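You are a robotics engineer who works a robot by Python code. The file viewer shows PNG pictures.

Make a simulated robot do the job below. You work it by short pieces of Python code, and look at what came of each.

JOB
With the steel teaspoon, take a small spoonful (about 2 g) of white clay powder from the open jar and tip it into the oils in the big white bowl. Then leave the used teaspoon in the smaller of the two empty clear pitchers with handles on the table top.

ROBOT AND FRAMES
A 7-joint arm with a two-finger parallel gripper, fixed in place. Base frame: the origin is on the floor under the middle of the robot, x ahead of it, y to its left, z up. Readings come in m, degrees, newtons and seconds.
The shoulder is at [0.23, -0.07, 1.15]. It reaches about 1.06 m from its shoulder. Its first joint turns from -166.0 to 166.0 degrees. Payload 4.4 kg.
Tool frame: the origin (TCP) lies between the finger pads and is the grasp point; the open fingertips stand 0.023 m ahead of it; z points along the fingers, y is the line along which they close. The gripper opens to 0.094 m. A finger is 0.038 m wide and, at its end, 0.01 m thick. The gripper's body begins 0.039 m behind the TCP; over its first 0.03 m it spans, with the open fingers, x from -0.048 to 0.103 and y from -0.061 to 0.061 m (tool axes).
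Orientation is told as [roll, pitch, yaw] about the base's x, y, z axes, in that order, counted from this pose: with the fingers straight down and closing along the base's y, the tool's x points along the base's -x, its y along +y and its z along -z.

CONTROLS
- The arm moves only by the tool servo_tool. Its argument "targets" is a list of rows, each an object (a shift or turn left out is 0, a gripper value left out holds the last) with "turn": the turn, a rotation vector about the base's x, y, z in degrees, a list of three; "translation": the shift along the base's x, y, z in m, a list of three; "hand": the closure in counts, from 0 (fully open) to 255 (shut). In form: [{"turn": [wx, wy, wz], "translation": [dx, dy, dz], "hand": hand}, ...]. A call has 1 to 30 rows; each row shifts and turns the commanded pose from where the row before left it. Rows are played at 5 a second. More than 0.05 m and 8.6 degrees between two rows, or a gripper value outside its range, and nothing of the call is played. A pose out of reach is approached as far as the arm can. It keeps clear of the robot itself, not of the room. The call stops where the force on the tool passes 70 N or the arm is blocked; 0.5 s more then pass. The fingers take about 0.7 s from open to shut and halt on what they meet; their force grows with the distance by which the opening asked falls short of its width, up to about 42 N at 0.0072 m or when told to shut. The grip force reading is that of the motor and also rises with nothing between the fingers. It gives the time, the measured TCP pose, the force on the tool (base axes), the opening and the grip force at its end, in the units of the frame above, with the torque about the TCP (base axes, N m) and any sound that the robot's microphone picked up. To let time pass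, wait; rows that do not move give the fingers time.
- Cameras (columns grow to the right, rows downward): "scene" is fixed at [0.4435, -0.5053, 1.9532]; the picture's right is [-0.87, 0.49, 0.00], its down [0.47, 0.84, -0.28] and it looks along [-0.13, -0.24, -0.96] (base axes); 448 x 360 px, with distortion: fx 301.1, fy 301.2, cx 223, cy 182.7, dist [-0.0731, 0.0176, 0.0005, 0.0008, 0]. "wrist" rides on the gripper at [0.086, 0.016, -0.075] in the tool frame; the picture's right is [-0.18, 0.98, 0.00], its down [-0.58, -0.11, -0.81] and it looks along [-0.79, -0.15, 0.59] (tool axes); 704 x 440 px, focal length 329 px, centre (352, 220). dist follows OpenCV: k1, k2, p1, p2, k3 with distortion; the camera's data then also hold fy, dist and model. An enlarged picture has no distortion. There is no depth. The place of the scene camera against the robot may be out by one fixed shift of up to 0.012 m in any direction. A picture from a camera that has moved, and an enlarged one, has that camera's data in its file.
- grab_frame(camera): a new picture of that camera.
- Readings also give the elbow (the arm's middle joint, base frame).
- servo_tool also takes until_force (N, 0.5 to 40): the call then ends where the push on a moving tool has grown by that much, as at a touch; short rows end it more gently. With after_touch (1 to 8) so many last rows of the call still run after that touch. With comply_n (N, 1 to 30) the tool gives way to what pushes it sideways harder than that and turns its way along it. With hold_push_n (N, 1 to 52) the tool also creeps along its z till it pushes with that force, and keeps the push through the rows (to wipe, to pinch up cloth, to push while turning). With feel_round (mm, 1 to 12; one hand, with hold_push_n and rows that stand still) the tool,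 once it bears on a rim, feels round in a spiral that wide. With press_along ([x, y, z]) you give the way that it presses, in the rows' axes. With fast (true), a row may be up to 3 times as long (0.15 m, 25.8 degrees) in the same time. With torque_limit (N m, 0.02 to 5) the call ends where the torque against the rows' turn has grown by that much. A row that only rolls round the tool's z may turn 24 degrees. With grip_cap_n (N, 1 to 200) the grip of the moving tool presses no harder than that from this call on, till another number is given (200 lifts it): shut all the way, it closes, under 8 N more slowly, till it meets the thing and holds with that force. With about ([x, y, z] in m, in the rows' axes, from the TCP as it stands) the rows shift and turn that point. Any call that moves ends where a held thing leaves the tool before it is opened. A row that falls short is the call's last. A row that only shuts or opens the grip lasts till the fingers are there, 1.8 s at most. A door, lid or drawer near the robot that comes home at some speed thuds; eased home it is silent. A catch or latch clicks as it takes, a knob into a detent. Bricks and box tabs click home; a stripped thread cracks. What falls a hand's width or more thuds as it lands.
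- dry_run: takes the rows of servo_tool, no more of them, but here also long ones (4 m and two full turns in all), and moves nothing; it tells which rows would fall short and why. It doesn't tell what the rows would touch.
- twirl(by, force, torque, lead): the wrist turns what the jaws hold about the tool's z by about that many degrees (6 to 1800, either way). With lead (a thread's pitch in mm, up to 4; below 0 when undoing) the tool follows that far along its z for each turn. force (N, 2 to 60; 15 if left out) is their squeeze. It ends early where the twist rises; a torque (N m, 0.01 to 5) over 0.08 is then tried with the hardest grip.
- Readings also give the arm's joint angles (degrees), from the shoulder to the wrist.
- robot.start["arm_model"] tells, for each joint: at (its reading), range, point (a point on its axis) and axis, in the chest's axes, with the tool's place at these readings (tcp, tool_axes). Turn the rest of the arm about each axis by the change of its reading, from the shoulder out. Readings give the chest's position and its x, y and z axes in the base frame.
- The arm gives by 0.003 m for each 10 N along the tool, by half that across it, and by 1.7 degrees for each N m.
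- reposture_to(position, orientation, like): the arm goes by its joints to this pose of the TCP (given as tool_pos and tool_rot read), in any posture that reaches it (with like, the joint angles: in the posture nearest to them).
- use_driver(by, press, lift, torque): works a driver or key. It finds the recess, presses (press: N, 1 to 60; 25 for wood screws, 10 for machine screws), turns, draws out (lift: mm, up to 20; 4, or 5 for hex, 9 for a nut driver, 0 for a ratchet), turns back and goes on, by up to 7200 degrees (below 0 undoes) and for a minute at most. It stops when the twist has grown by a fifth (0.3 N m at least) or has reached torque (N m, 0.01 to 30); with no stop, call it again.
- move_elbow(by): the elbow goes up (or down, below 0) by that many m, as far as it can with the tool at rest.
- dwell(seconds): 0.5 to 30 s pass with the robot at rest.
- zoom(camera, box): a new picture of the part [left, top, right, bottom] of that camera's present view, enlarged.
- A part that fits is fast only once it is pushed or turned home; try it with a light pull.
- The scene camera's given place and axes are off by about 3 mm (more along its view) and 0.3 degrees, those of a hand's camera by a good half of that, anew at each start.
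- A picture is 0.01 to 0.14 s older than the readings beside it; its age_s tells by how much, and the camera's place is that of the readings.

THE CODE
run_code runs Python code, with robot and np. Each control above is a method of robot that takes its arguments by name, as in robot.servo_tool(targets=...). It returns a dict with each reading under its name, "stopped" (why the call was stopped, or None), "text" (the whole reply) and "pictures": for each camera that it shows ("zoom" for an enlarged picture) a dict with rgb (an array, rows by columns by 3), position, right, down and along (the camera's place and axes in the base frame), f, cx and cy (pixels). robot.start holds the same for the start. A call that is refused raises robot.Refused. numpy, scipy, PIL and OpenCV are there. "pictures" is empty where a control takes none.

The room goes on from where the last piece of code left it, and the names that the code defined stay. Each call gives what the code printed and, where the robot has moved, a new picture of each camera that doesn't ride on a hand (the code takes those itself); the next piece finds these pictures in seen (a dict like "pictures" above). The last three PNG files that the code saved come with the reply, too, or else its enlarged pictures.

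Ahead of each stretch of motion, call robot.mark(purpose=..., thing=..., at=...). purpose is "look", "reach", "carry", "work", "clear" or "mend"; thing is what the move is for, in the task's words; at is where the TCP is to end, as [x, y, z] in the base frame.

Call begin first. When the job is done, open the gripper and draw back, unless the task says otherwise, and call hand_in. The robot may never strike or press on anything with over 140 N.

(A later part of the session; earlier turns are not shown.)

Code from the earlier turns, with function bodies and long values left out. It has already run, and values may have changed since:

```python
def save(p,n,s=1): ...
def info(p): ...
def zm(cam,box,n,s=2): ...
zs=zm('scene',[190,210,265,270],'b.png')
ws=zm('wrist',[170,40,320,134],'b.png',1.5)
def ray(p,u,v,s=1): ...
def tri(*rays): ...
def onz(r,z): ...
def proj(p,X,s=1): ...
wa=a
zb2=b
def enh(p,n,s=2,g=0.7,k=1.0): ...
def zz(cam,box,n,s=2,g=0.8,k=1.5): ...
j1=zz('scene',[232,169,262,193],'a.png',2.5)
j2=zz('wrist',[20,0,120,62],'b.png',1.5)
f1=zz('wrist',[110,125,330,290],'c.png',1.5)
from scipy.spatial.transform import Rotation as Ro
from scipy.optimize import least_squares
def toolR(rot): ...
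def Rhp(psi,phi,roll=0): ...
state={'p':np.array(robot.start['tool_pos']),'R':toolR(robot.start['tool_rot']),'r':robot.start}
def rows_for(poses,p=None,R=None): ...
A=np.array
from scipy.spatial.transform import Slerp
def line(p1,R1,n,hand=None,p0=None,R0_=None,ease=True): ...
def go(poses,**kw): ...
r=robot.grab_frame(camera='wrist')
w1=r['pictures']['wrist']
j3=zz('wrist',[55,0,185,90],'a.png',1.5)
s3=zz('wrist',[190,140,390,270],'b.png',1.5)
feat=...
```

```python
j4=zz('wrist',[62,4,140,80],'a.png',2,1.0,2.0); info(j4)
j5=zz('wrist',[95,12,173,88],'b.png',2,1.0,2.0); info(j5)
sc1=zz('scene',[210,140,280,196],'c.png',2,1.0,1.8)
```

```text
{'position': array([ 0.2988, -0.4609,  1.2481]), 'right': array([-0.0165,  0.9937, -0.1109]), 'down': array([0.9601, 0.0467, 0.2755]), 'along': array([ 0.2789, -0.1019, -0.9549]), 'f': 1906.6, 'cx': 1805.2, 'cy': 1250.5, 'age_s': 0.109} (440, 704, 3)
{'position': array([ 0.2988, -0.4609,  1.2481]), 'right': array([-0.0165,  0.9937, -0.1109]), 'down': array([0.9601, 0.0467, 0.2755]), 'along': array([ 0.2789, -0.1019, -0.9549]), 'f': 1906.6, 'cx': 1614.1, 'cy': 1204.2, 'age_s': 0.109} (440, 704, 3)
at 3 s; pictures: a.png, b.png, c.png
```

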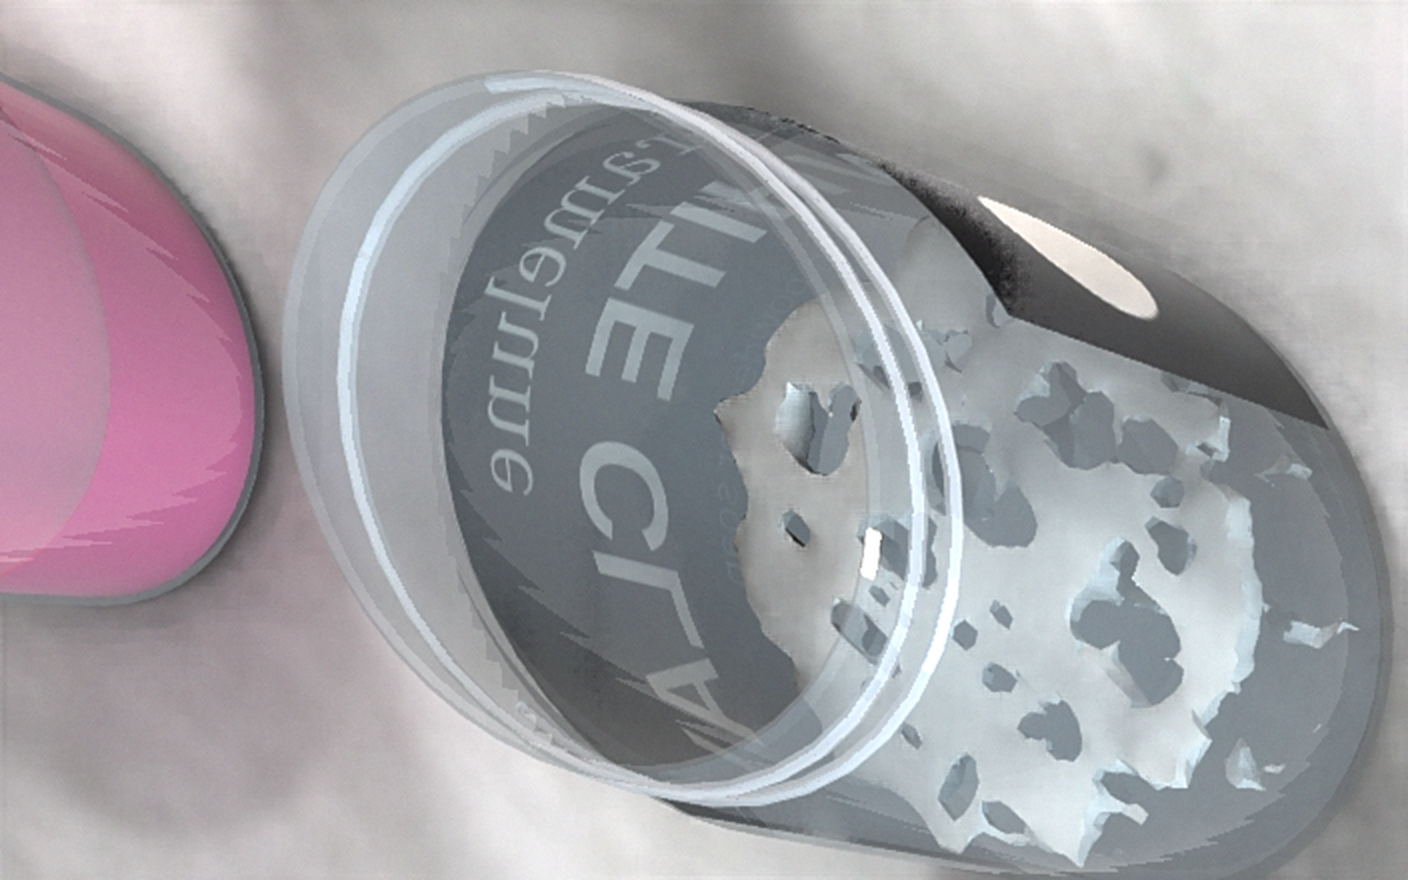

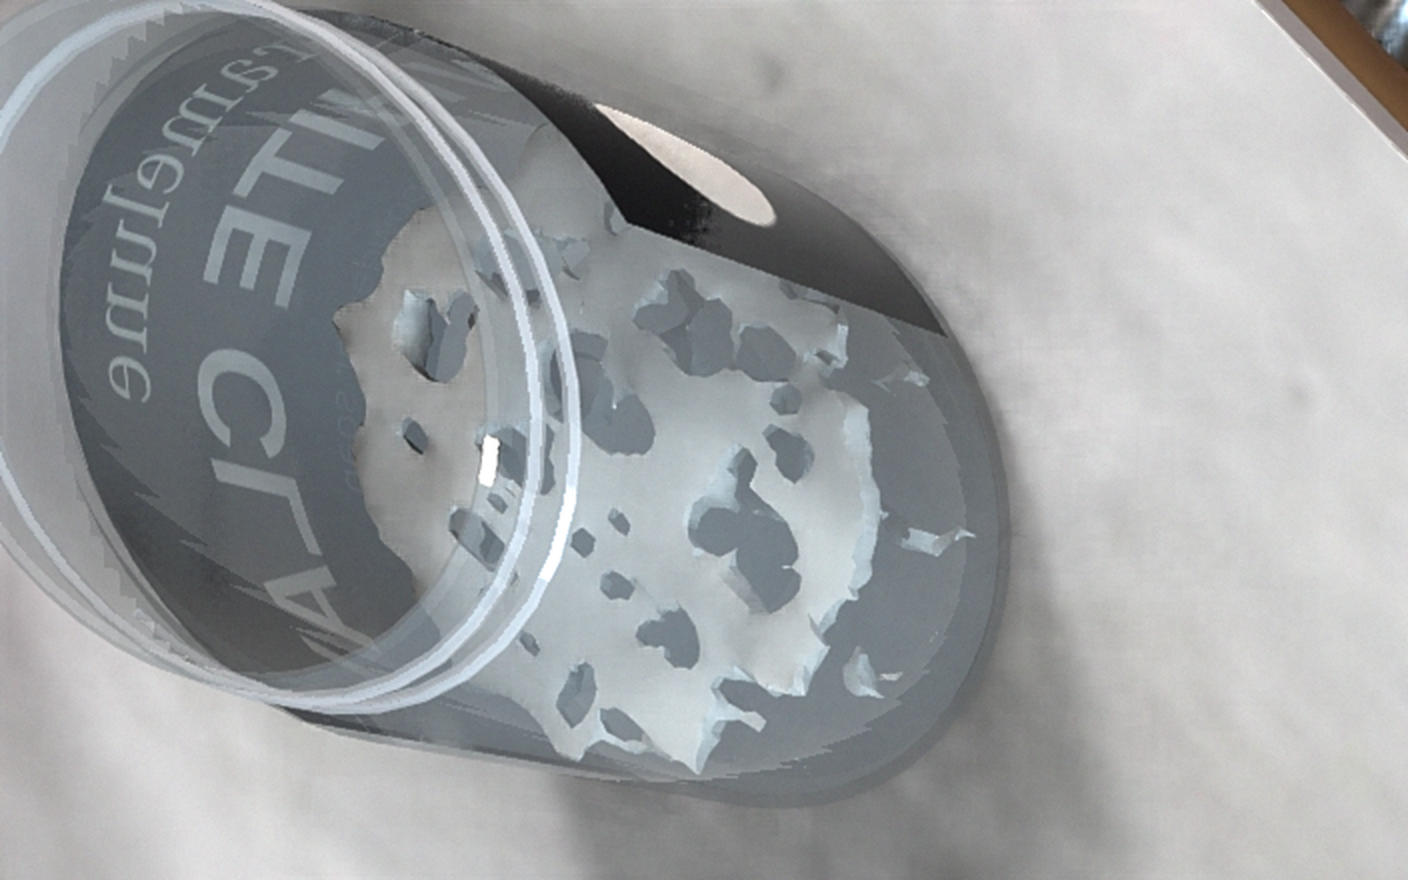

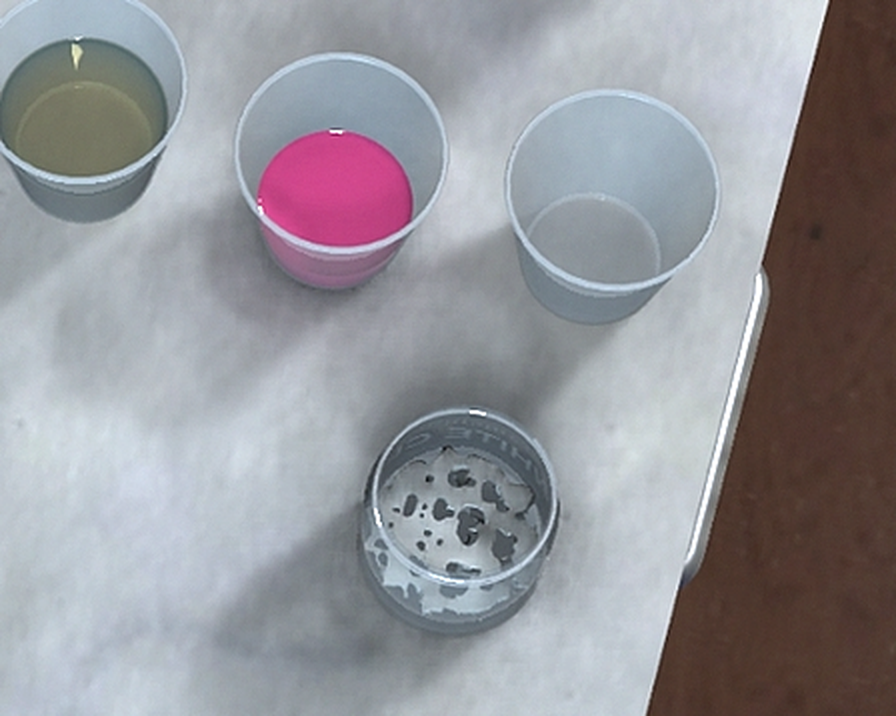

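```python
rim4=[(284,380),(297,260),(340,170),(430,92),(530,70),(300,490),(350,605),(440,710),(540,765),(917,500),(890,370),(820,240),(700,120),(890,660),(800,760)]
rim2=[(128,50),(150,130),(215,230),(320,325),(450,395),(540,409),(680,290),(660,215),(600,125),(520,45)]
rim1=[(560,108),(700,160),(806,340),(770,480),(660,585),(520,613),(380,565),(280,440),(268,370),(330,215),(430,135)]
base5=[(1008,520),(995,420),(950,330),(990,640),(930,745),(830,803),(870,235)]
base2=[(899,100),(885,30),(885,165)]
base1=[(510,771),(400,745),(300,665),(640,740),(720,660)]
def circ(p,pts,s,c,z,r,off=np.zeros(3)):
    out=[]
    for uv in pts:
        o,d=ray(p,*uv,s); X=onz((o+off,d),z); out.append(np.hypot(*(X[:2]-c))-r)
    return out
def res(x):
    c=x[:2];zr,rr,zb_,rb=x[2:6];off=x[6:9]
    return np.r_[circ(j4,rim4,2,c,zr,rr),circ(j2,rim2,1.5,c,zr,rr),circ(j1,rim1,2.5,c,zr,rr,off),circ(j5,base5,2,c,zb_,rb),circ(j2,base2,1.5,c,zb_,rb),circ(j1,base1,2.5,c,zb_,rb,off),off[2]*0.02]*1e3
f=least_squares(res,[.235,-.725,.96,.025,.9,.027,0,0,0]);print(f.x,np.round(f.fun,1))
c=f.x[:2]
print('inner',[np.hypot(*(onz(ray(j4,*uv,2),f.x[2])[:2]-c)) for uv in [(866,470),(845,350),(840,640),(750,737),(298,380)]])
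for n,(b,c_) in {'tipB':((778,248),(627,577)),'t3':((825,187),(697,527)),'blob':((706,158),(608,492))}.items():
    print(n,tri(ray(j2,*b,1.5),ray(j3,*c_,1.5)))
off=f.x[6:9]
def sray(p,u,v,s): 
    o,d=ray(p,u,v,s);return o+off,d
for n,a,b in [('B',(433,317),(795,528)),('s',(409,510),(997,677)),('s3',(430,472),(965,632)),('s4',(464,499),(1000,613)),('s2',(322,452),(910,737)),('peak',(490,222),(715,410)),('tipA',(250,515),(962,853)),('tipB',(366,657),(1080,865))]:
    X,e=tri(sray(j1,*a,2.5),ray(j4,*b,2));print(n,X,e,np.hypot(*(X[:2]-c)))
```

```text
[ 0.2345 -0.7204  0.9591  0.025   0.9069  0.0259  0.0097  0.0104  0.0068] [ 0.2  0.1 -0.2 -0.3 -0.5  0.5  0.6  0.1 -0.9  0.3  0.  -0.4 -0.3  0.4
 -0.2 -0.5  0.   0.5  0.5  0.2 -0.9 -0.1  0.4  0.3  0.3  0.2  0.3  0.2
 -0.6 -0.6 -0.3  0.2  0.8  0.6 -0.7 -0.5 -0.2  0.4  0.1 -0.5 -0.4 -0.3
  0.1  0.3  0.7 -0.2  0.3 -0.2 -0.7  0.7  0.1  0.1]
inner [np.float64(0.021392648804385125), np.float64(0.022068893106643703), np.float64(0.02155623050845251), np.float64(0.021662662183757547), np.float64(0.024070215620325387)]
tipB (array([ 0.2586, -0.7174,  0.9198]), [9.471590819281104e-05, 9.471590819294251e-05])
t3 (array([ 0.2528, -0.7037,  0.9231]), [8.32394299894861e-06, 8.323942999299898e-06])
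blob (array([ 0.2482, -0.7174,  0.9206]), [0.00027096226313658736, 0.0002709622631363548])
B [ 0.2327 -0.738   0.9207] [0.00022521657575777862, 0.00022521657575784595] 0.01771105042960848
s [ 0.2443 -0.7224  0.9199] [0.00039991556713946835, 0.0003999155671392799] 0.010008948170743425
s3 [ 0.2406 -0.7247  0.9198] [0.0002864368045601743, 0.00028643680456014045] 0.007542811742029303
s4 [ 0.2393 -0.7205  0.9207] [0.00026610309204402866, 0.0002661030920441168] 0.004874199147443796
s2 [ 0.2488 -0.7317  0.9195] [0.0002820238570174332, 0.00028202385701740453] 0.018229332255650436
peak [ 0.2232 -0.7438  0.9205] [0.00015758741721745356, 0.00015758741721752007] 0.025931931973439376
tipA [ 0.2578 -0.7299  0.9178] [0.00029916460470280707, 0.00029916460470287673] 0.02520651469252177
tipB [ 0.259  -0.709   0.9312] [0.0010600107207561545, 0.0010600107207562823] 0.027067099905271393
at 3 s; pictures: none, as the robot has not moved
```

```python
print(onz(sray(zs,243,531,2),0.907),onz(sray(zs,603,200,2),0.915),tri(sray(zs,243,531,2),ray(ws,701,604,1.5)))
JAR=A([0.2345,-0.7204])
P=line([0.425,-0.563,1.01],Rhp(191.5,50),7)
P=[(p,R,110*(i+1)/7) for i,(p,R,_) in enumerate(P)]
r=go(P)
w2=robot.grab_frame(camera='wrist')['pictures']['wrist']; enh(w2,'a.png',1.5,0.8,1.3); info(w2)
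S2=dict(state)
```

```text
[ 0.468  -0.5581  0.907 ] [ 0.3309 -0.5893  0.915 ] (array([ 0.4665, -0.5613,  0.9013]), [0.0032797284369061345, 0.003279728436906095])
clock: 4.6
tool_pos: [0.426, -0.5588, 1.0117]
tool_rot: [0.0, 40.1, 11.4]
wrist_force: [0.6, 0.8, 0.0]
moment: [0.0, 0.01, -0.01]
width: 0.0538
grip_force: 0.1
joint angles: [66.1, 38.9, 12.0, 112.9, -52.0, 61.2, -27.5]
elbow: [0.3691, -0.3651, 1.487]
joints allow a turn about the tool's z of: [300.0, -150.0]
chest position: [0.2306, -0.0009, 1.15]
chest axes: [[1.0, 0.0, -0.0011], [0.0, 1.0, 0.0011], [0.0011, -0.0011, 1.0]]
err mm [1.  4.2 1.7] deg [-0.0199  0.098  -0.1   ]
{'position': array([ 0.4046, -0.5479,  1.1251]), 'right': array([-0.0549,  0.9915, -0.1184]), 'down': array([0.9667, 0.0824, 0.2422]), 'along': array([ 0.2499, -0.1011, -0.963 ]), 'f': 329.3, 'cx': 352.0, 'cy': 220.0, 'age_s': 0.099} (440, 704, 3)
at 5 s; pictures: scene, a.png
```

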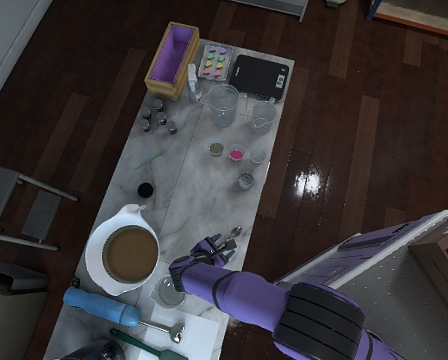

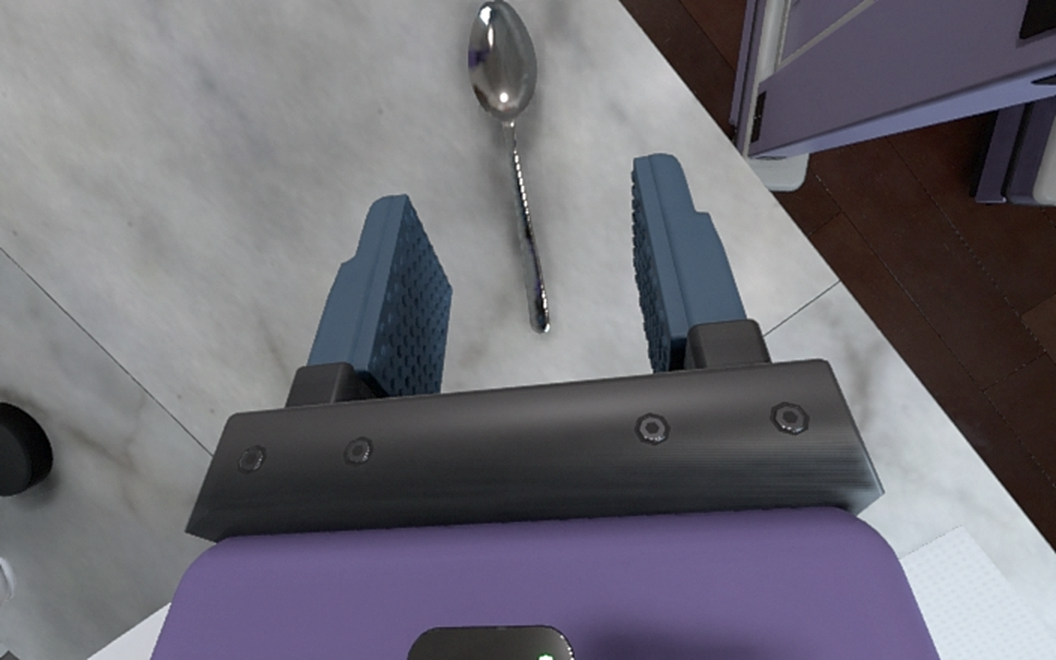

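```python
s4=zz('wrist',[270,0,410,110],'a.png',2,0.9,1.4); info(s4)
s5=zz('wrist',[280,110,430,235],'b.png',2,0.9,1.4); info(s5)
s6=zz('wrist',[480,130,680,260],'c.png',1.5,0.9,1.4); info(s6)
```

```text
{'position': array([ 0.4046, -0.5479,  1.1251]), 'right': array([-0.0549,  0.9915, -0.1184]), 'down': array([0.9667, 0.0824, 0.2422]), 'along': array([ 0.2499, -0.1011, -0.963 ]), 'f': 1317.3, 'cx': 400.0, 'cy': 880.0, 'age_s': 0.099} (440, 704, 3)
{'position': array([ 0.4046, -0.5479,  1.1251]), 'right': array([-0.0549,  0.9915, -0.1184]), 'down': array([0.9667, 0.0824, 0.2422]), 'along': array([ 0.2499, -0.1011, -0.963 ]), 'f': 1159.2, 'cx': 341.4, 'cy': 387.2, 'age_s': 0.099} (440, 704, 3)
{'position': array([ 0.4046, -0.5479,  1.1251]), 'right': array([-0.0549,  0.9915, -0.1184]), 'down': array([0.9667, 0.0824, 0.2422]), 'along': array([ 0.2499, -0.1011, -0.963 ]), 'f': 1114.6, 'cx': -419.7, 'cy': 304.6, 'age_s': 0.099} (440, 704, 3)
at 5 s; pictures: a.png, b.png, c.png
```

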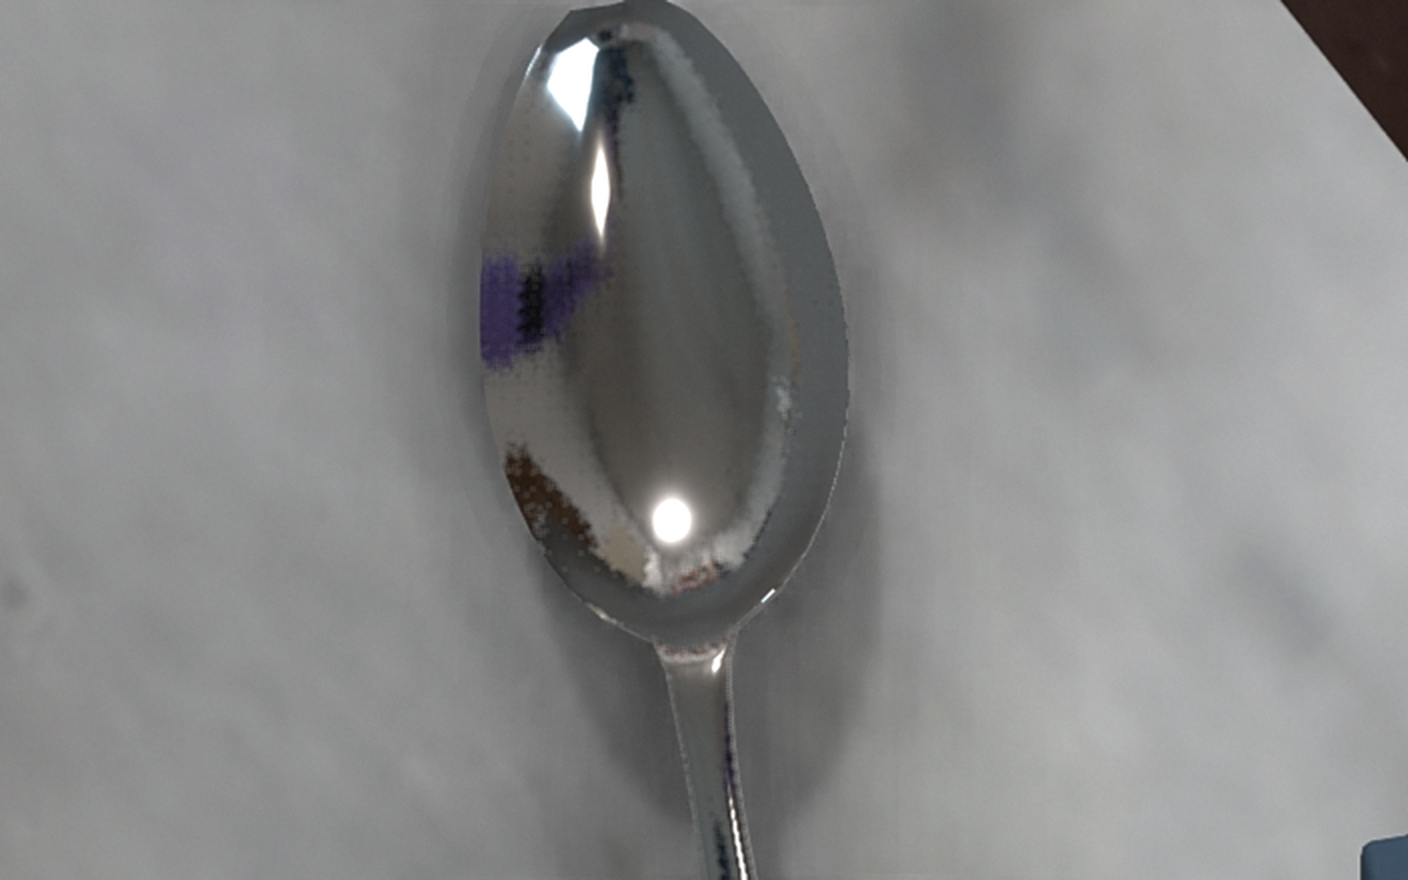

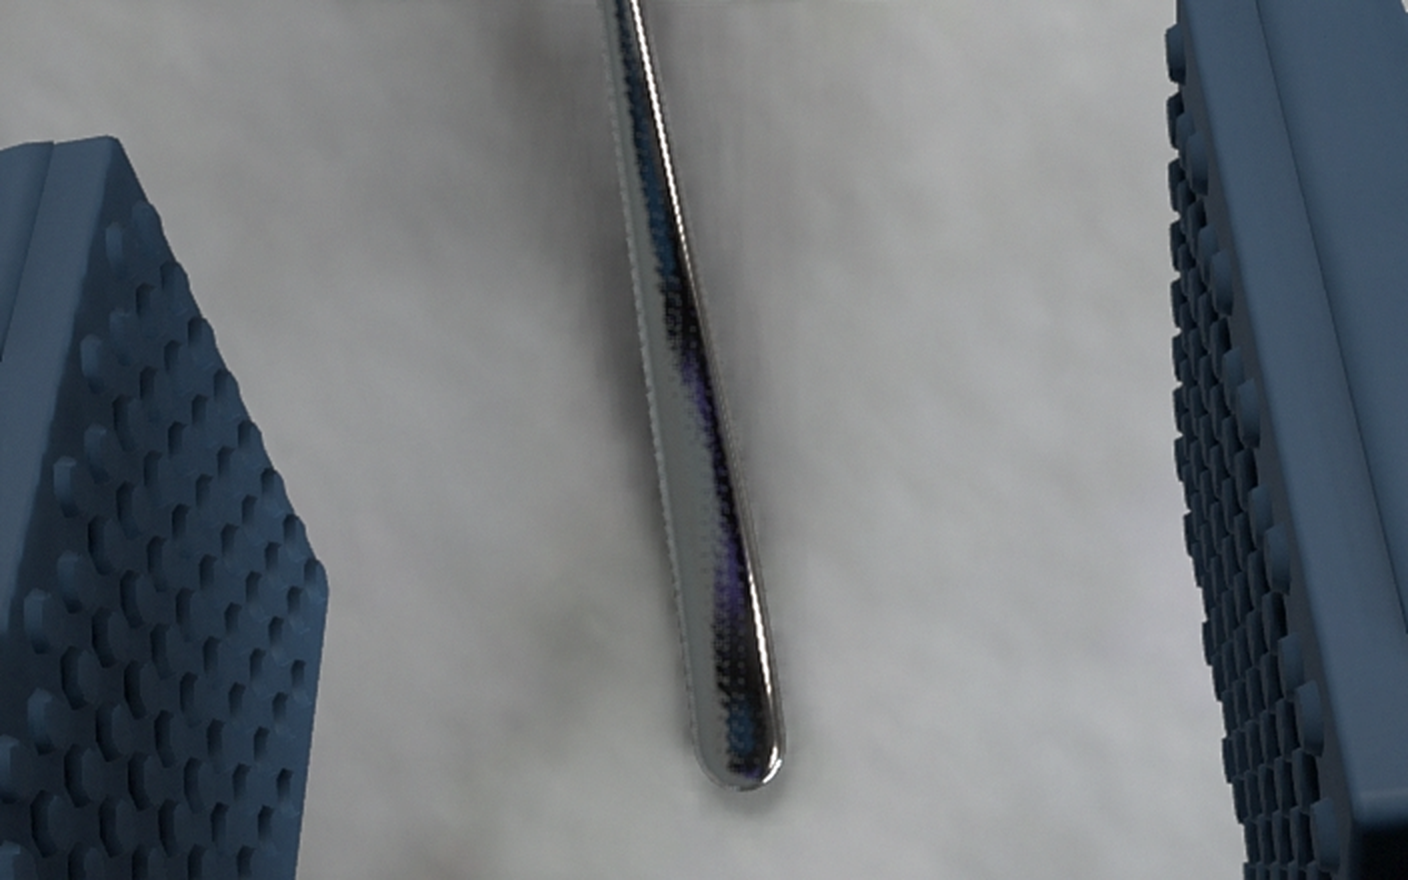

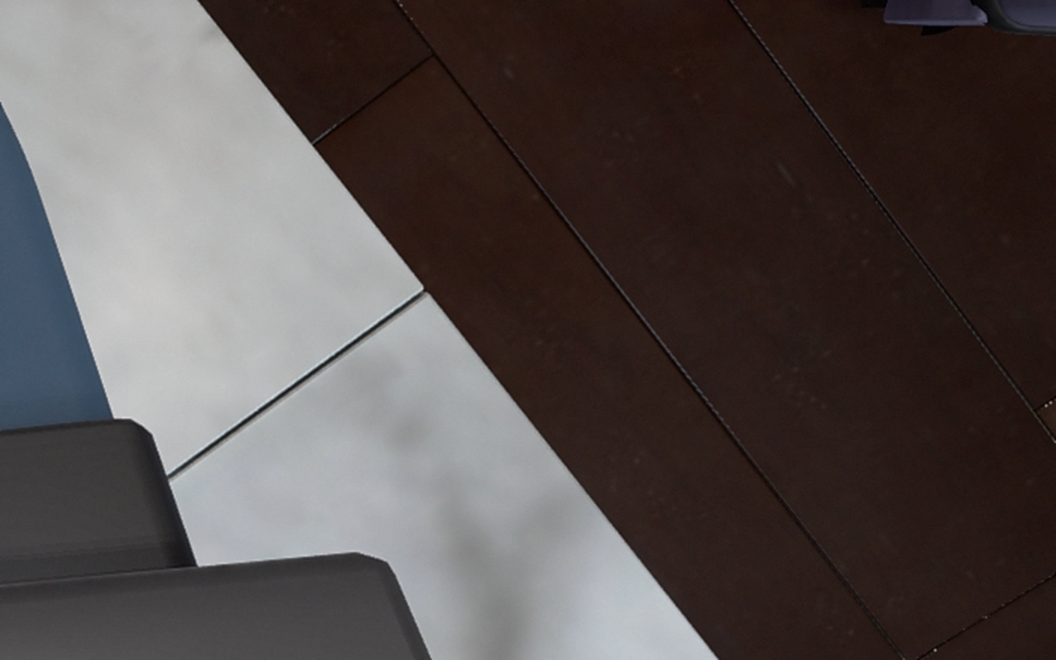

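```python
print('seam',tri(ray(s6,425,291,1.5),ray(wa,665,39,1.5)), tri(ray(s6,425,291,1.5),ray(w1,613,373,1.5)))
print('speck',tri(ray(s4,12,592,2),ray(ws,203,302,1.5)))
print('towel',tri(ray(w2,961,527,1.5),ray(wa,1001,328,1.5)))
tip,e=tri(ray(s4,620,0,2),ray(ws,309,107,1.5),ray(s3,390,56,1.5));print('tip',tip,e)
neck,e=tri(ray(s4,694,650,2),ray(ws,452,307,1.5),ray(s3,442,275,1.5));print('neck',neck,e)
end,e=tri(ray(s5,745,791,2),ray(ws,701,604,1.5));print('end',end,e)
hd=(tip-end);hd[2]=0;L=np.linalg.norm(hd);hd/=L;nn=np.cross([0,0,1],hd);print(L,np.degrees(np.arctan2(hd[1],hd[0]))%360,'neck lat',(neck-end)@nn)
def onpl(r,w):
    o,d=r;t=(w-(o-end)@nn)/(d@nn);X=o+t*d;return np.array([(X-end)@hd,X[2]])
# widths from top view
for l,rr in [((600,0),(640,0)),((627,220),(684,220)),((650,400),(721,400)),((672,580),(755,580)),((692,730),(784,730))]:
    a=onz(ray(s5,*l,2),.912);b=onz(ray(s5,*rr,2),.912);print('s',(a-end)@hd,'lat',(a-end)@nn,(b-end)@nn)
for l,rr in [((480,350),(849,350)),((500,150),(795,150)),((520,500),(825,500)),((670,690),(731,690)),((700,870),(755,870))]:
    a=onz(ray(s4,*l,2),.915);b=onz(ray(s4,*rr,2),.915);print('s',(a-end)@hd,'lat',(a-end)@nn,(b-end)@nn)
print('centre line ws')
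for uv in [(452,307),(470,335),(490,362),(520,394),(560,438),(600,482),(640,525),(670,562),(692,592)]:
    print(onpl(ray(ws,*uv,1.5),0))
print('centre line s3')
for uv in [(442,275),(447,310),(456,350),(470,400),(488,450),(506,500),(523,550),(542,610)]:
    print(onpl(ray(s3,*uv,1.5),0))
```

```text
seam (array([ 0.4309, -0.4367,  0.8979]), [0.001054524302599569, 0.0010545243025994945]) (array([ 0.4317, -0.4345,  0.8935]), [0.001287486735705768, 0.0012874867357055854])
speck (array([ 0.3692, -0.6426,  0.8992]), [8.717771778493354e-05, 8.717771778479716e-05])
towel (array([ 0.5437, -0.359 ,  0.8971]), [0.0010967335536054095, 0.0010967335536053663])
tip [ 0.3283 -0.5915  0.9099] [0.0008113311494782931, 0.0006362711072656213, 0.001292211163609726]
neck [ 0.3731 -0.5829  0.9118] [0.0004638818550623142, 0.0007119302479010708, 0.0009047380018915474]
end [ 0.4642 -0.5645  0.9018] [0.0007355832741091697, 0.0007355832741092553]
0.13853762931680752 191.25372058304998 neck lat 0.0002591258189028948
s 0.07605634677978156 lat 0.0022652115796440503 -0.001263836979050554
s 0.0570081222782276 lat 0.0026508353508848917 -0.002481292205288721
s 0.040800288216998694 lat 0.002895186044574867 -0.0036060361455829888
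s 0.024022435566219365 lat 0.0032418677163047332 -0.00449106391824012
s 0.009554634860799566 lat 0.0033821074680129497 -0.005315030967670404
s 0.11514624095964074 lat 0.01297130857031177 -0.014072166323637504
s 0.12790079306367735 lat 0.009257265755962153 -0.012007906460574543
s 0.10458624433807785 lat 0.011699655132153354 -0.01094494823199104
s 0.08966533385758571 lat 0.0025085563373079 -0.0020893828760974236
s 0.07654460998249611 lat 0.002179988222886339 -0.0020264118882188454
centre line ws
[0.0923 0.9122]
[0.0858 0.9132]
[0.0789 0.9133]
[0.0689 0.9111]
[0.0549 0.9084]
[0.0402 0.9056]
[0.0249 0.9023]
[0.0125 0.9012]
[0.0029 0.9012]
centre line s3
[0.0937 0.9114]
[0.0864 0.9134]
[0.0777 0.9138]
[0.0662 0.9129]
[0.0538 0.9097]
[0.041  0.9064]
[0.0279 0.9036]
[0.012  0.9009]
at 5 s; pictures: none, as the robot has not moved
```

```python
print('spout',tri(sray(zb2,237,397,2),ray(f1,897,473,1.5)))
print('handle low end',tri(sray(zb2,588,312,2),ray(f1,919,154,1.5)))
print('handle top joint',tri(sray(zb2,499,340,2),ray(f1,908,337,1.5)))
for z in (0.98,1.0,1.02): print(z,[onz(sray(zb2,*uv,2),z) for uv in [(499,340),(560,322),(592,312),(380,242),(370,490),(265,350)]])
print('base',[onz(sray(zb2,*uv,2),0.903) for uv in [(340,350),(490,350),(415,268),(415,432)]])
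sc=zz('scene',[140,215,260,320],'a.png',2.5,0.8,1.6)
print(state['r']['joint angles'])
```

```text
spout (array([ 0.684 , -0.5373,  1.011 ]), [0.004934638338252234, 0.004934638338252117])
handle low end (array([ 0.544 , -0.4933,  0.9283]), [0.003948355792452464, 0.00394835579245256])
handle top joint (array([ 0.5757, -0.5021,  1.0104]), [0.003793497770926997, 0.003793497770927035])
0.98 [array([ 0.5811, -0.4987,  0.98  ]), array([ 0.5537, -0.4922,  0.98  ]), array([ 0.5392, -0.489 ,  0.98  ]), array([ 0.609 , -0.5621,  0.98  ]), array([ 0.6588, -0.4709,  0.98  ]), array([ 0.6741, -0.5457,  0.98  ])]
1.0 [array([ 0.5784, -0.4986,  1.    ]), array([ 0.5517, -0.4923,  1.    ]), array([ 0.5375, -0.4891,  1.    ]), array([ 0.6058, -0.5607,  1.    ]), array([ 0.6546, -0.4714,  1.    ]), array([ 0.6696, -0.5446,  1.    ])]
1.02 [array([ 0.5758, -0.4985,  1.02  ]), array([ 0.5496, -0.4923,  1.02  ]), array([ 0.5357, -0.4892,  1.02  ]), array([ 0.6026, -0.5593,  1.02  ]), array([ 0.6504, -0.4719,  1.02  ]), array([ 0.6651, -0.5436,  1.02  ])]
base [array([ 0.66  , -0.5321,  0.903 ]), array([ 0.597 , -0.4971,  0.903 ]), array([ 0.6117, -0.5482,  0.903 ]), array([ 0.6449, -0.4816,  0.903 ])]
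[66.1, 38.9, 12.0, 112.9, -52.0, 61.2, -27.5]
at 5 s; pictures: a.png
```

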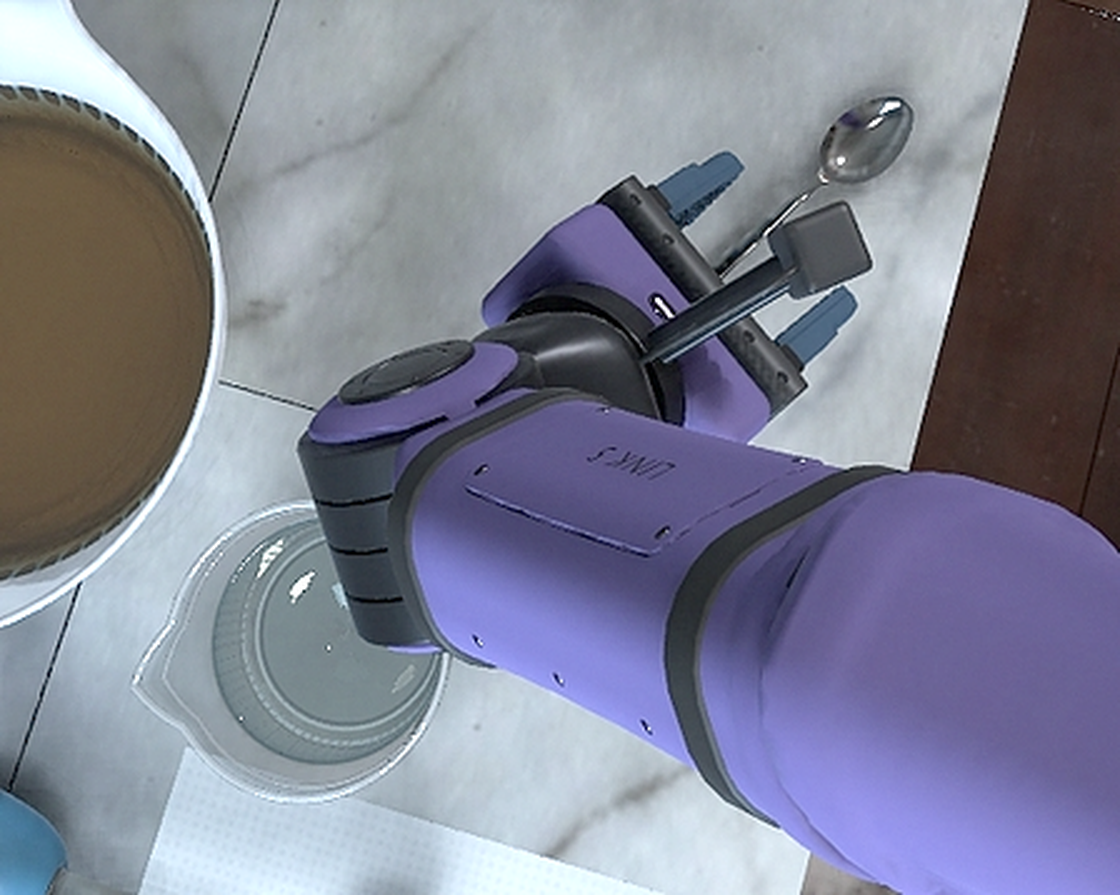

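```python
am=robot.start['arm_model'];CH=A([0.231,-0.0005,1.1495])
def fk(q):
    Rm=np.eye(3);t=np.zeros(3);pts=[];axs=[]
    for i in range(7):
        a=A(am['axis'][i]);a=a/np.linalg.norm(a);p=A(am['point'][i])
        pts.append(Rm@p+t+CH);axs.append(Rm@a)
        Ri=Ro.from_rotvec(a*np.radians(q[i]-am['at'][i])).as_matrix()
        t=t+Rm@(p-Ri@p);Rm=Rm@Ri
    return Rm@A(am['tcp'])+t+CH,Rm@A(am['tool_axes']).T,pts,axs
q=A(state['r']['joint angles']);p,R,pts,axs=fk(q);print(p,state['pm'],pts[5],axs[5])
def ik(pt,Rt,q0):
    f=lambda q:np.r_[(fk(q)[0]-pt)*100,Ro.from_matrix(fk(q)[1]@Rt.T).as_rotvec()*30,(q-q0)*0.002]
    return least_squares(f,q0).x
obst=[A([.622+.047*np.cos(a),-.519+.047*np.sin(a),1.01]) for a in np.linspace(0,6.28,40)]+[A([.576,-.502,1.008])+t*A([-.036,.01,0])+s*A([.003,.009,0]) for t in np.linspace(0,1,5) for s in(-1,1)]
def cyl(X,c,a,r,h):
    d=X-c;l=abs(d@a);rr=np.linalg.norm(d-(d@a)*a);return np.hypot(max(l-h,0),max(rr-r,0))
for phi in (50,55,58):
    Rg=Rhp(191.3,phi);corner=end+hd*0.031;corner[2]=0.8995;pt=corner-Rg@A([-.019,0,.023])
    qq=ik(pt,Rg,q);p,R,pts,axs=fk(qq)
    print(phi,pt,qq,pts[5],axs[5],min(cyl(X,pts[5],axs[5],.042,.055) for X in obst),min(cyl(X,pt-Rg[:,2]*.1,Rg[:,2],.062,.03) for X in obst))
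# pad outline seen by the wrist camera
Rw=S2['Rm'];Tw=S2['pm']
for uv,y in [((118,138),-.0269),((328,590),-.0269)]:
    o,d=ray(s5,*uv,2); o=Rw.T@(o-Tw); d=Rw.T@d; print(o+d*(y-o[1])/d[1],o)
for uv,y in [((633,158),.0269),((407,196),-.0269),((452,288),-.0269)]:
    o,d=ray(w2,*uv,1.5); o=Rw.T@(o-Tw); d=Rw.T@d; print(o+d*(0.023-o[2])/d[2])
```

```text
[ 0.4251 -0.5585  1.0127] [ 0.426  -0.5588  1.0117] [ 0.5365 -0.5361  1.1484] [ 0.1728  0.9392 -0.2966]
50 [ 0.434  -0.5705  0.9293] [ 64.2695  48.6258   9.8866 109.2657 -55.6245  57.2309 -22.056 ] [ 0.5456 -0.5482  1.0649] [ 0.1004  0.9652 -0.2413] 0.003125993314520458 0.003959328485231221
55 [ 0.4314 -0.571   0.9292] [ 66.7362  47.4251  11.2238 110.4104 -54.7398  53.0331 -23.6114] [ 0.531  -0.5511  1.0742] [ 0.1421  0.9628 -0.2297] 0.01424548280619453 0.00811923231489123
58 [ 0.4299 -0.5713  0.9291] [ 68.3017  46.7863  12.0695 111.0628 -54.1217  50.5334 -24.6814] [ 0.5219 -0.5529  1.0791] [ 0.1692  0.9604 -0.2212] 0.020545010030674906 0.013986345876893264
[ 0.0188 -0.0269  0.0204] [ 0.0874  0.0149 -0.0746]
[-0.0159 -0.0269  0.0199] [ 0.0874  0.0149 -0.0746]
[0.0171 0.0259 0.023 ]
[ 0.0166 -0.0284  0.023 ]
[-0.018 -0.028  0.023]
at 5 s; pictures: none, as the robot has not moved
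```

```python
ALPHA=58
Rg=Rhp(191.4,ALPHA);corner=end+hd*0.031-nn*0.0004;corner[2]=0.899;G=corner-Rg@A([-.019,0,.023]);print(G)
state['p'],state['R']=state['pm'],state['Rm']
robot.mark(purpose='reach',thing='steel teaspoon',at=[float(v) for v in G])
P=line(G+A([0,0,0.009]),Rg,6)
P=[(p,R,110+75*(i+1)/6) for i,(p,R,_) in enumerate(P)]
r=go(P)
w3=robot.grab_frame(camera='wrist')['pictures']['wrist']; enh(w3,'a.png',1.5,0.8,1.3); info(w3)
s7=zz('wrist',[250,90,450,250],'b.png',2,0.9,1.4)
sc=zz('scene',[140,215,260,320],'c.png',2,0.8,1.6)
S3=dict(state)
```

```text
[ 0.4298 -0.5709  0.9286]
clock: 6.1
tool_pos: [0.428, -0.5761, 0.9361]
tool_rot: [0.3, 32.0, 11.7]
wrist_force: [0.4, 0.8, 0.5]
moment: [0.0, -0.02, -0.01]
width: 0.0258
grip_force: 0.0
joint angles: [68.9, 45.9, 12.3, 111.0, -53.8, 51.0, -25.9]
elbow: [0.368, -0.4067, 1.4447]
joints allow a turn about the tool's z of: [300.0, -160.0]
chest position: [0.2306, -0.001, 1.15]
chest axes: [[1.0, 0.0, -0.0011], [0.0, 1.0, 0.0012], [0.0011, -0.0012, 1.0]]
err mm [-1.8217 -5.1627 -1.4736] deg [0.2493 0.0509 0.141 ]
{'position': array([ 0.3909, -0.5676,  1.0447]), 'right': array([-0.0439,  0.9944, -0.0958]), 'down': array([0.924 , 0.077 , 0.3748]), 'along': array([ 0.3801, -0.0721, -0.9222]), 'f': 329.3, 'cx': 352.0, 'cy': 220.0, 'age_s': 0.079} (440, 704, 3)
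at 6 s; pictures: scene, a.png, b.png, c.png
```

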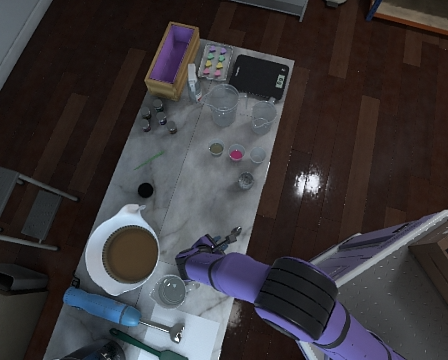

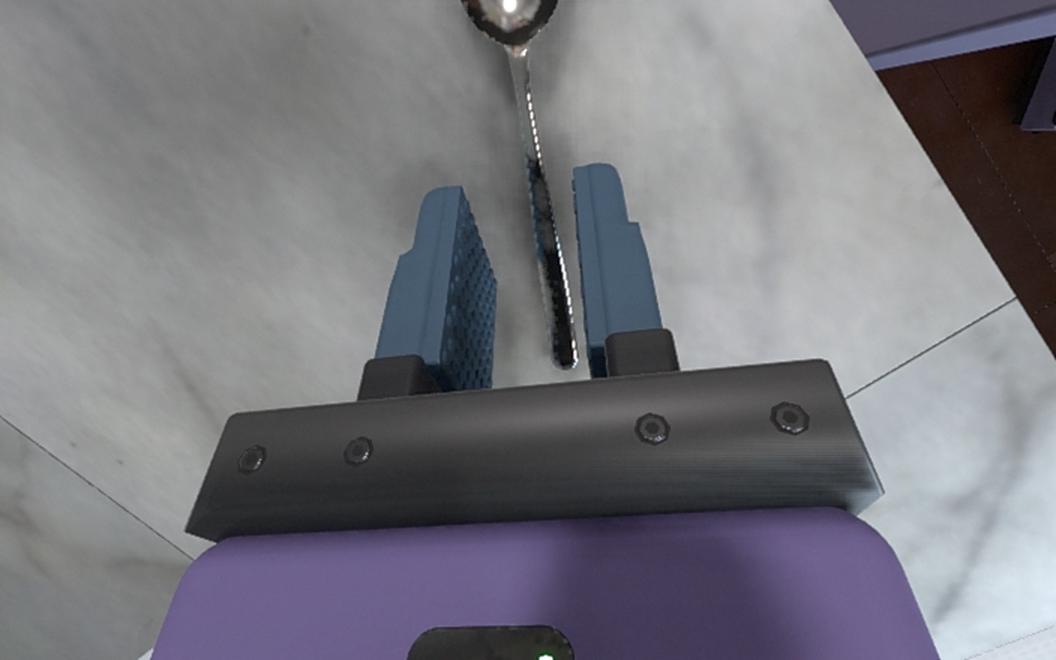

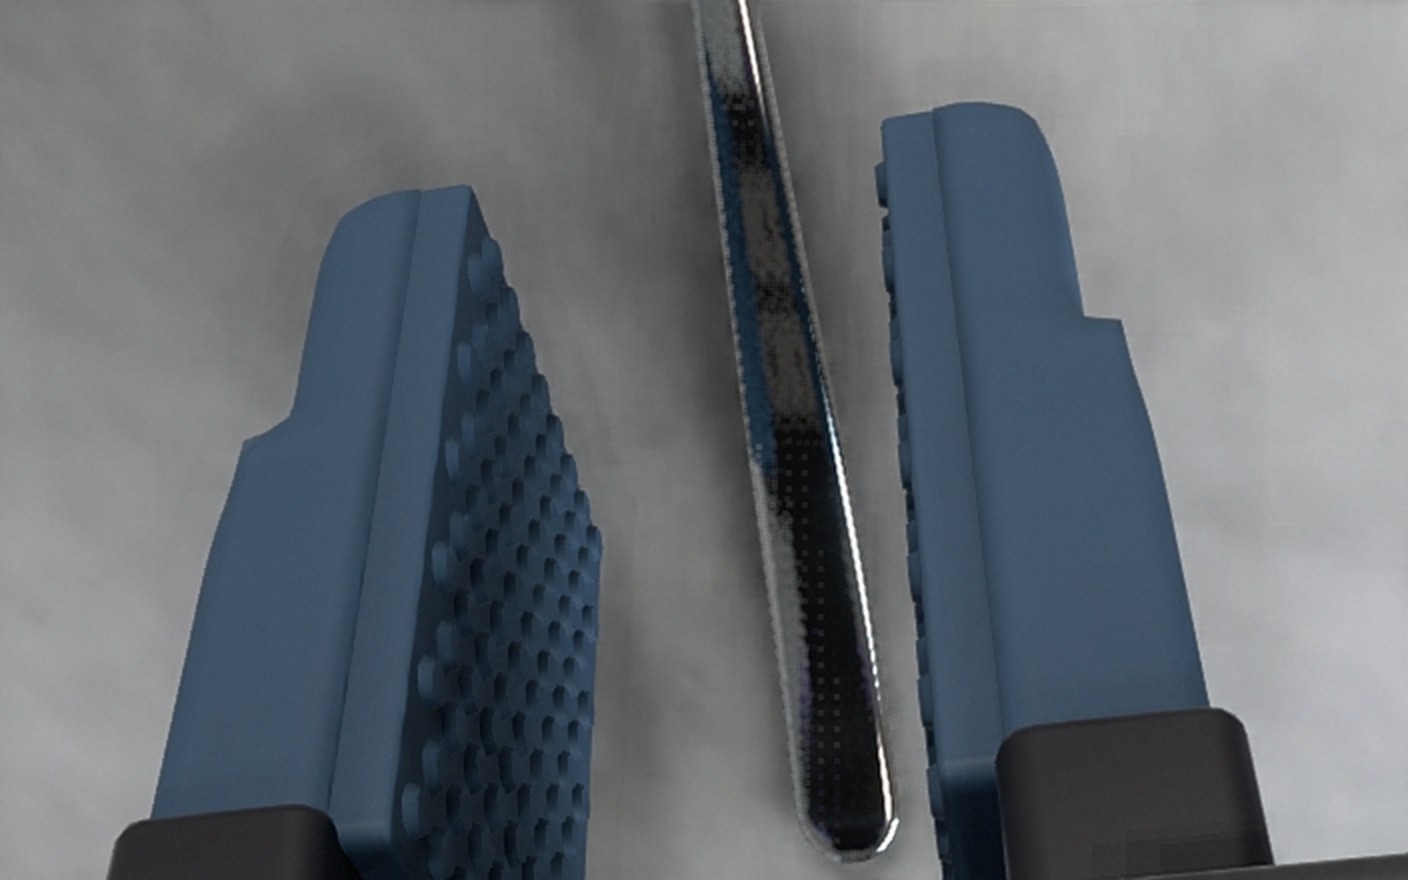

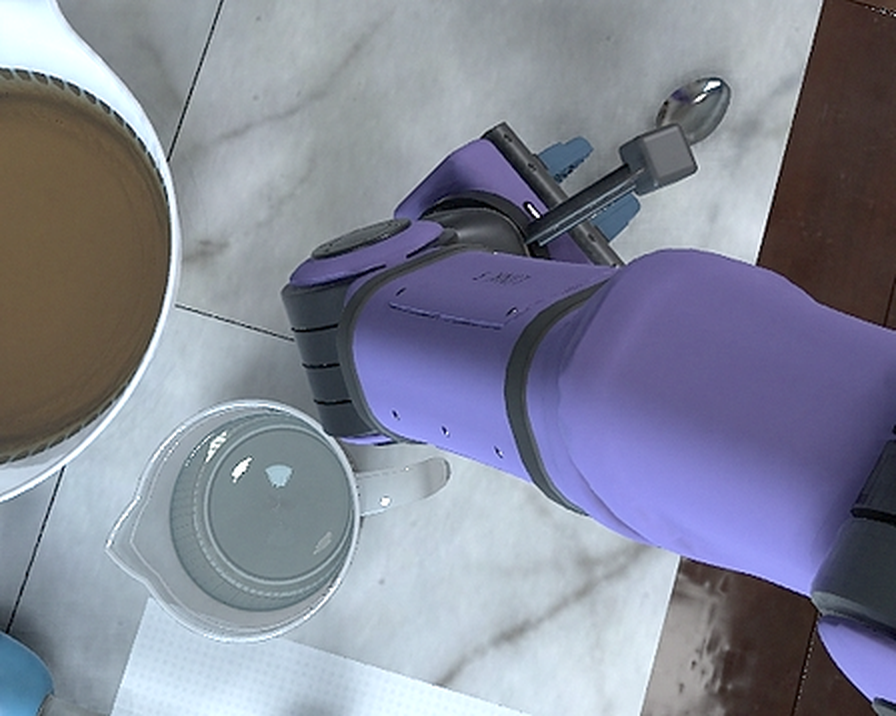

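```python
Rw=S3['Rm'];Tw=S3['pm']
print('end',tri(ray(s7,853,862,2),ray(ws,701,604,1.5),ray(s5,745,791,2)))
print('neck',tri(ray(w3,517,47,1.5),ray(ws,452,307,1.5),ray(s4,694,650,2)))
print('seam',tri(ray(w3,1016,297,1.5),ray(wa,665,39,1.5),ray(s6,425,291,1.5)))
print('speck',tri(ray(w3,306,30,1.5),ray(ws,203,302,1.5),ray(s4,12,592,2)))
for uv,z in [((853,862),.9015),((843,780),.9012),((812,560),.903),((778,330),.907),((727,0),.912)]:
    X=onz(ray(s7,*uv,2),z);print(X,Rw.T@(X-Tw))
X=onz(ray(w3,517,47,1.5),.9118);print(X,Rw.T@(X-Tw))
for uv in [(470,186),(884,118),(602,540)]:
    o,d=ray(s7,*uv,2); o=Rw.T@(o-Tw); d=Rw.T@d; print(o+d*(0.023-o[2])/d[2])
```

```text
end (array([ 0.4646, -0.5653,  0.8999]), [0.0011404570338312099, 0.0014029057510018947, 0.00038266324867283535])
neck (array([ 0.3736, -0.5833,  0.9119]), [0.0005709622310824851, 0.0006303164430540482, 0.00022122773563954112])
seam (array([ 0.4311, -0.4369,  0.896 ]), [0.0014540042859882024, 0.0018322734193878456, 0.0008148646987572253])
speck (array([ 0.3693, -0.6426,  0.8989]), [0.0004071173960102621, 0.00011363996387477984, 0.00032466306810273384])
[ 0.4628 -0.5661  0.9015] [-0.049   0.0027  0.0102]
[ 0.4551 -0.5675  0.9012] [-0.0425  0.0028  0.0146]
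[ 0.435  -0.5714  0.903 ] [-0.0241  0.0031  0.024 ]
[ 0.4158 -0.575   0.907 ] [-0.0055  0.0034  0.0309]
[ 0.3927 -0.5795  0.912 ] [0.0171 0.0036 0.0391]
[ 0.3735 -0.5839  0.9118] [0.0337 0.0032 0.0497]
[ 0.0172 -0.0133  0.023 ]
[0.0173 0.0135 0.023 ]
[-0.0176 -0.0129  0.023 ]
at 6 s; pictures: none, as the robot has not moved
```

```python
def raw(rows,**kw):
    r=robot.servo_tool(targets=rows,**kw);state['r']=r; state['pm']=A(r['tool_pos']); state['Rm']=toolR(r['tool_rot']);print(r['text']);return r
sh=Rw[:,1]*0.003-hd*0.0015
rows=[{'translation':[float(sh[0]),float(sh[1]),-0.003]}]+[{'translation':[0,0,-0.0015]} for _ in range(6)]
r=raw(rows,until_force=2.5)
```

```text
clock: 7.6
tool_pos: [0.4295, -0.5722, 0.9306]
tool_rot: [0.1, 32.1, 11.6]
wrist_force: [-1.1, -1.3, 2.0]
moment: [-0.04, 0.02, 0.0]
width: 0.0262
grip_force: 1.0
joint angles: [68.3, 46.4, 11.9, 111.4, -54.2, 50.4, -24.9]
elbow: [0.3749, -0.4072, 1.4428]
joints allow a turn about the tool's z of: [300.0, -160.0]
chest position: [0.2306, -0.001, 1.15]
chest axes: [[1.0, 0.0, -0.001], [0.0, 1.0, 0.0012], [0.001, -0.0012, 1.0]]
stopped in row 5: the force on the tool changed by as much as was asked; the commanded pose now lies on the row's line, as far along as the tool got
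at 8 s; pictures: scene
```

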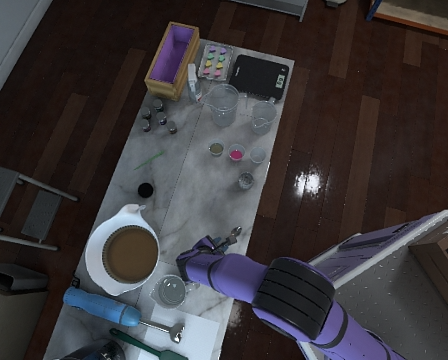

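```python
s8=zz('wrist',[250,90,450,250],'b.png',1.5,0.9,1.4)
S4=dict(state);Rw=S4['Rm'];Tw=S4['pm']
robot.mark(purpose='reach',thing='steel teaspoon',at=[0.4295,-0.5722,0.931])
r=raw([{'translation':[0,0,0.0004],'hand':215},{'hand':255},{'hand':255}])
s9=zz('wrist',[250,90,450,250],'c.png',1.5,0.9,1.4)
w4=robot.grab_frame(camera='wrist')['pictures']['wrist']; enh(w4,'a.png',1.5,0.8,1.3)
S5=dict(state)
```

```text
clock: 8.6
tool_pos: [0.4289, -0.5721, 0.9299]
tool_rot: [0.0, 32.0, 11.4]
wrist_force: [-0.1, -0.9, 0.4]
mean force: [-0.5, 0.81, 0.38]
moment: [0.02, 0.0, 0.0]
width: 0.0069
grip_force: 41.7
joint angles: [68.3, 46.4, 11.9, 111.4, -54.2, 50.3, -24.8]
elbow: [0.3749, -0.4072, 1.4428]
joints allow a turn about the tool's z of: [300.0, -160.0]
chest position: [0.2307, -0.001, 1.15]
chest axes: [[1.0, 0.0, -0.0011], [0.0, 1.0, 0.0012], [0.0011, -0.0012, 1.0]]
at 9 s; pictures: scene, b.png, c.png, a.png
```

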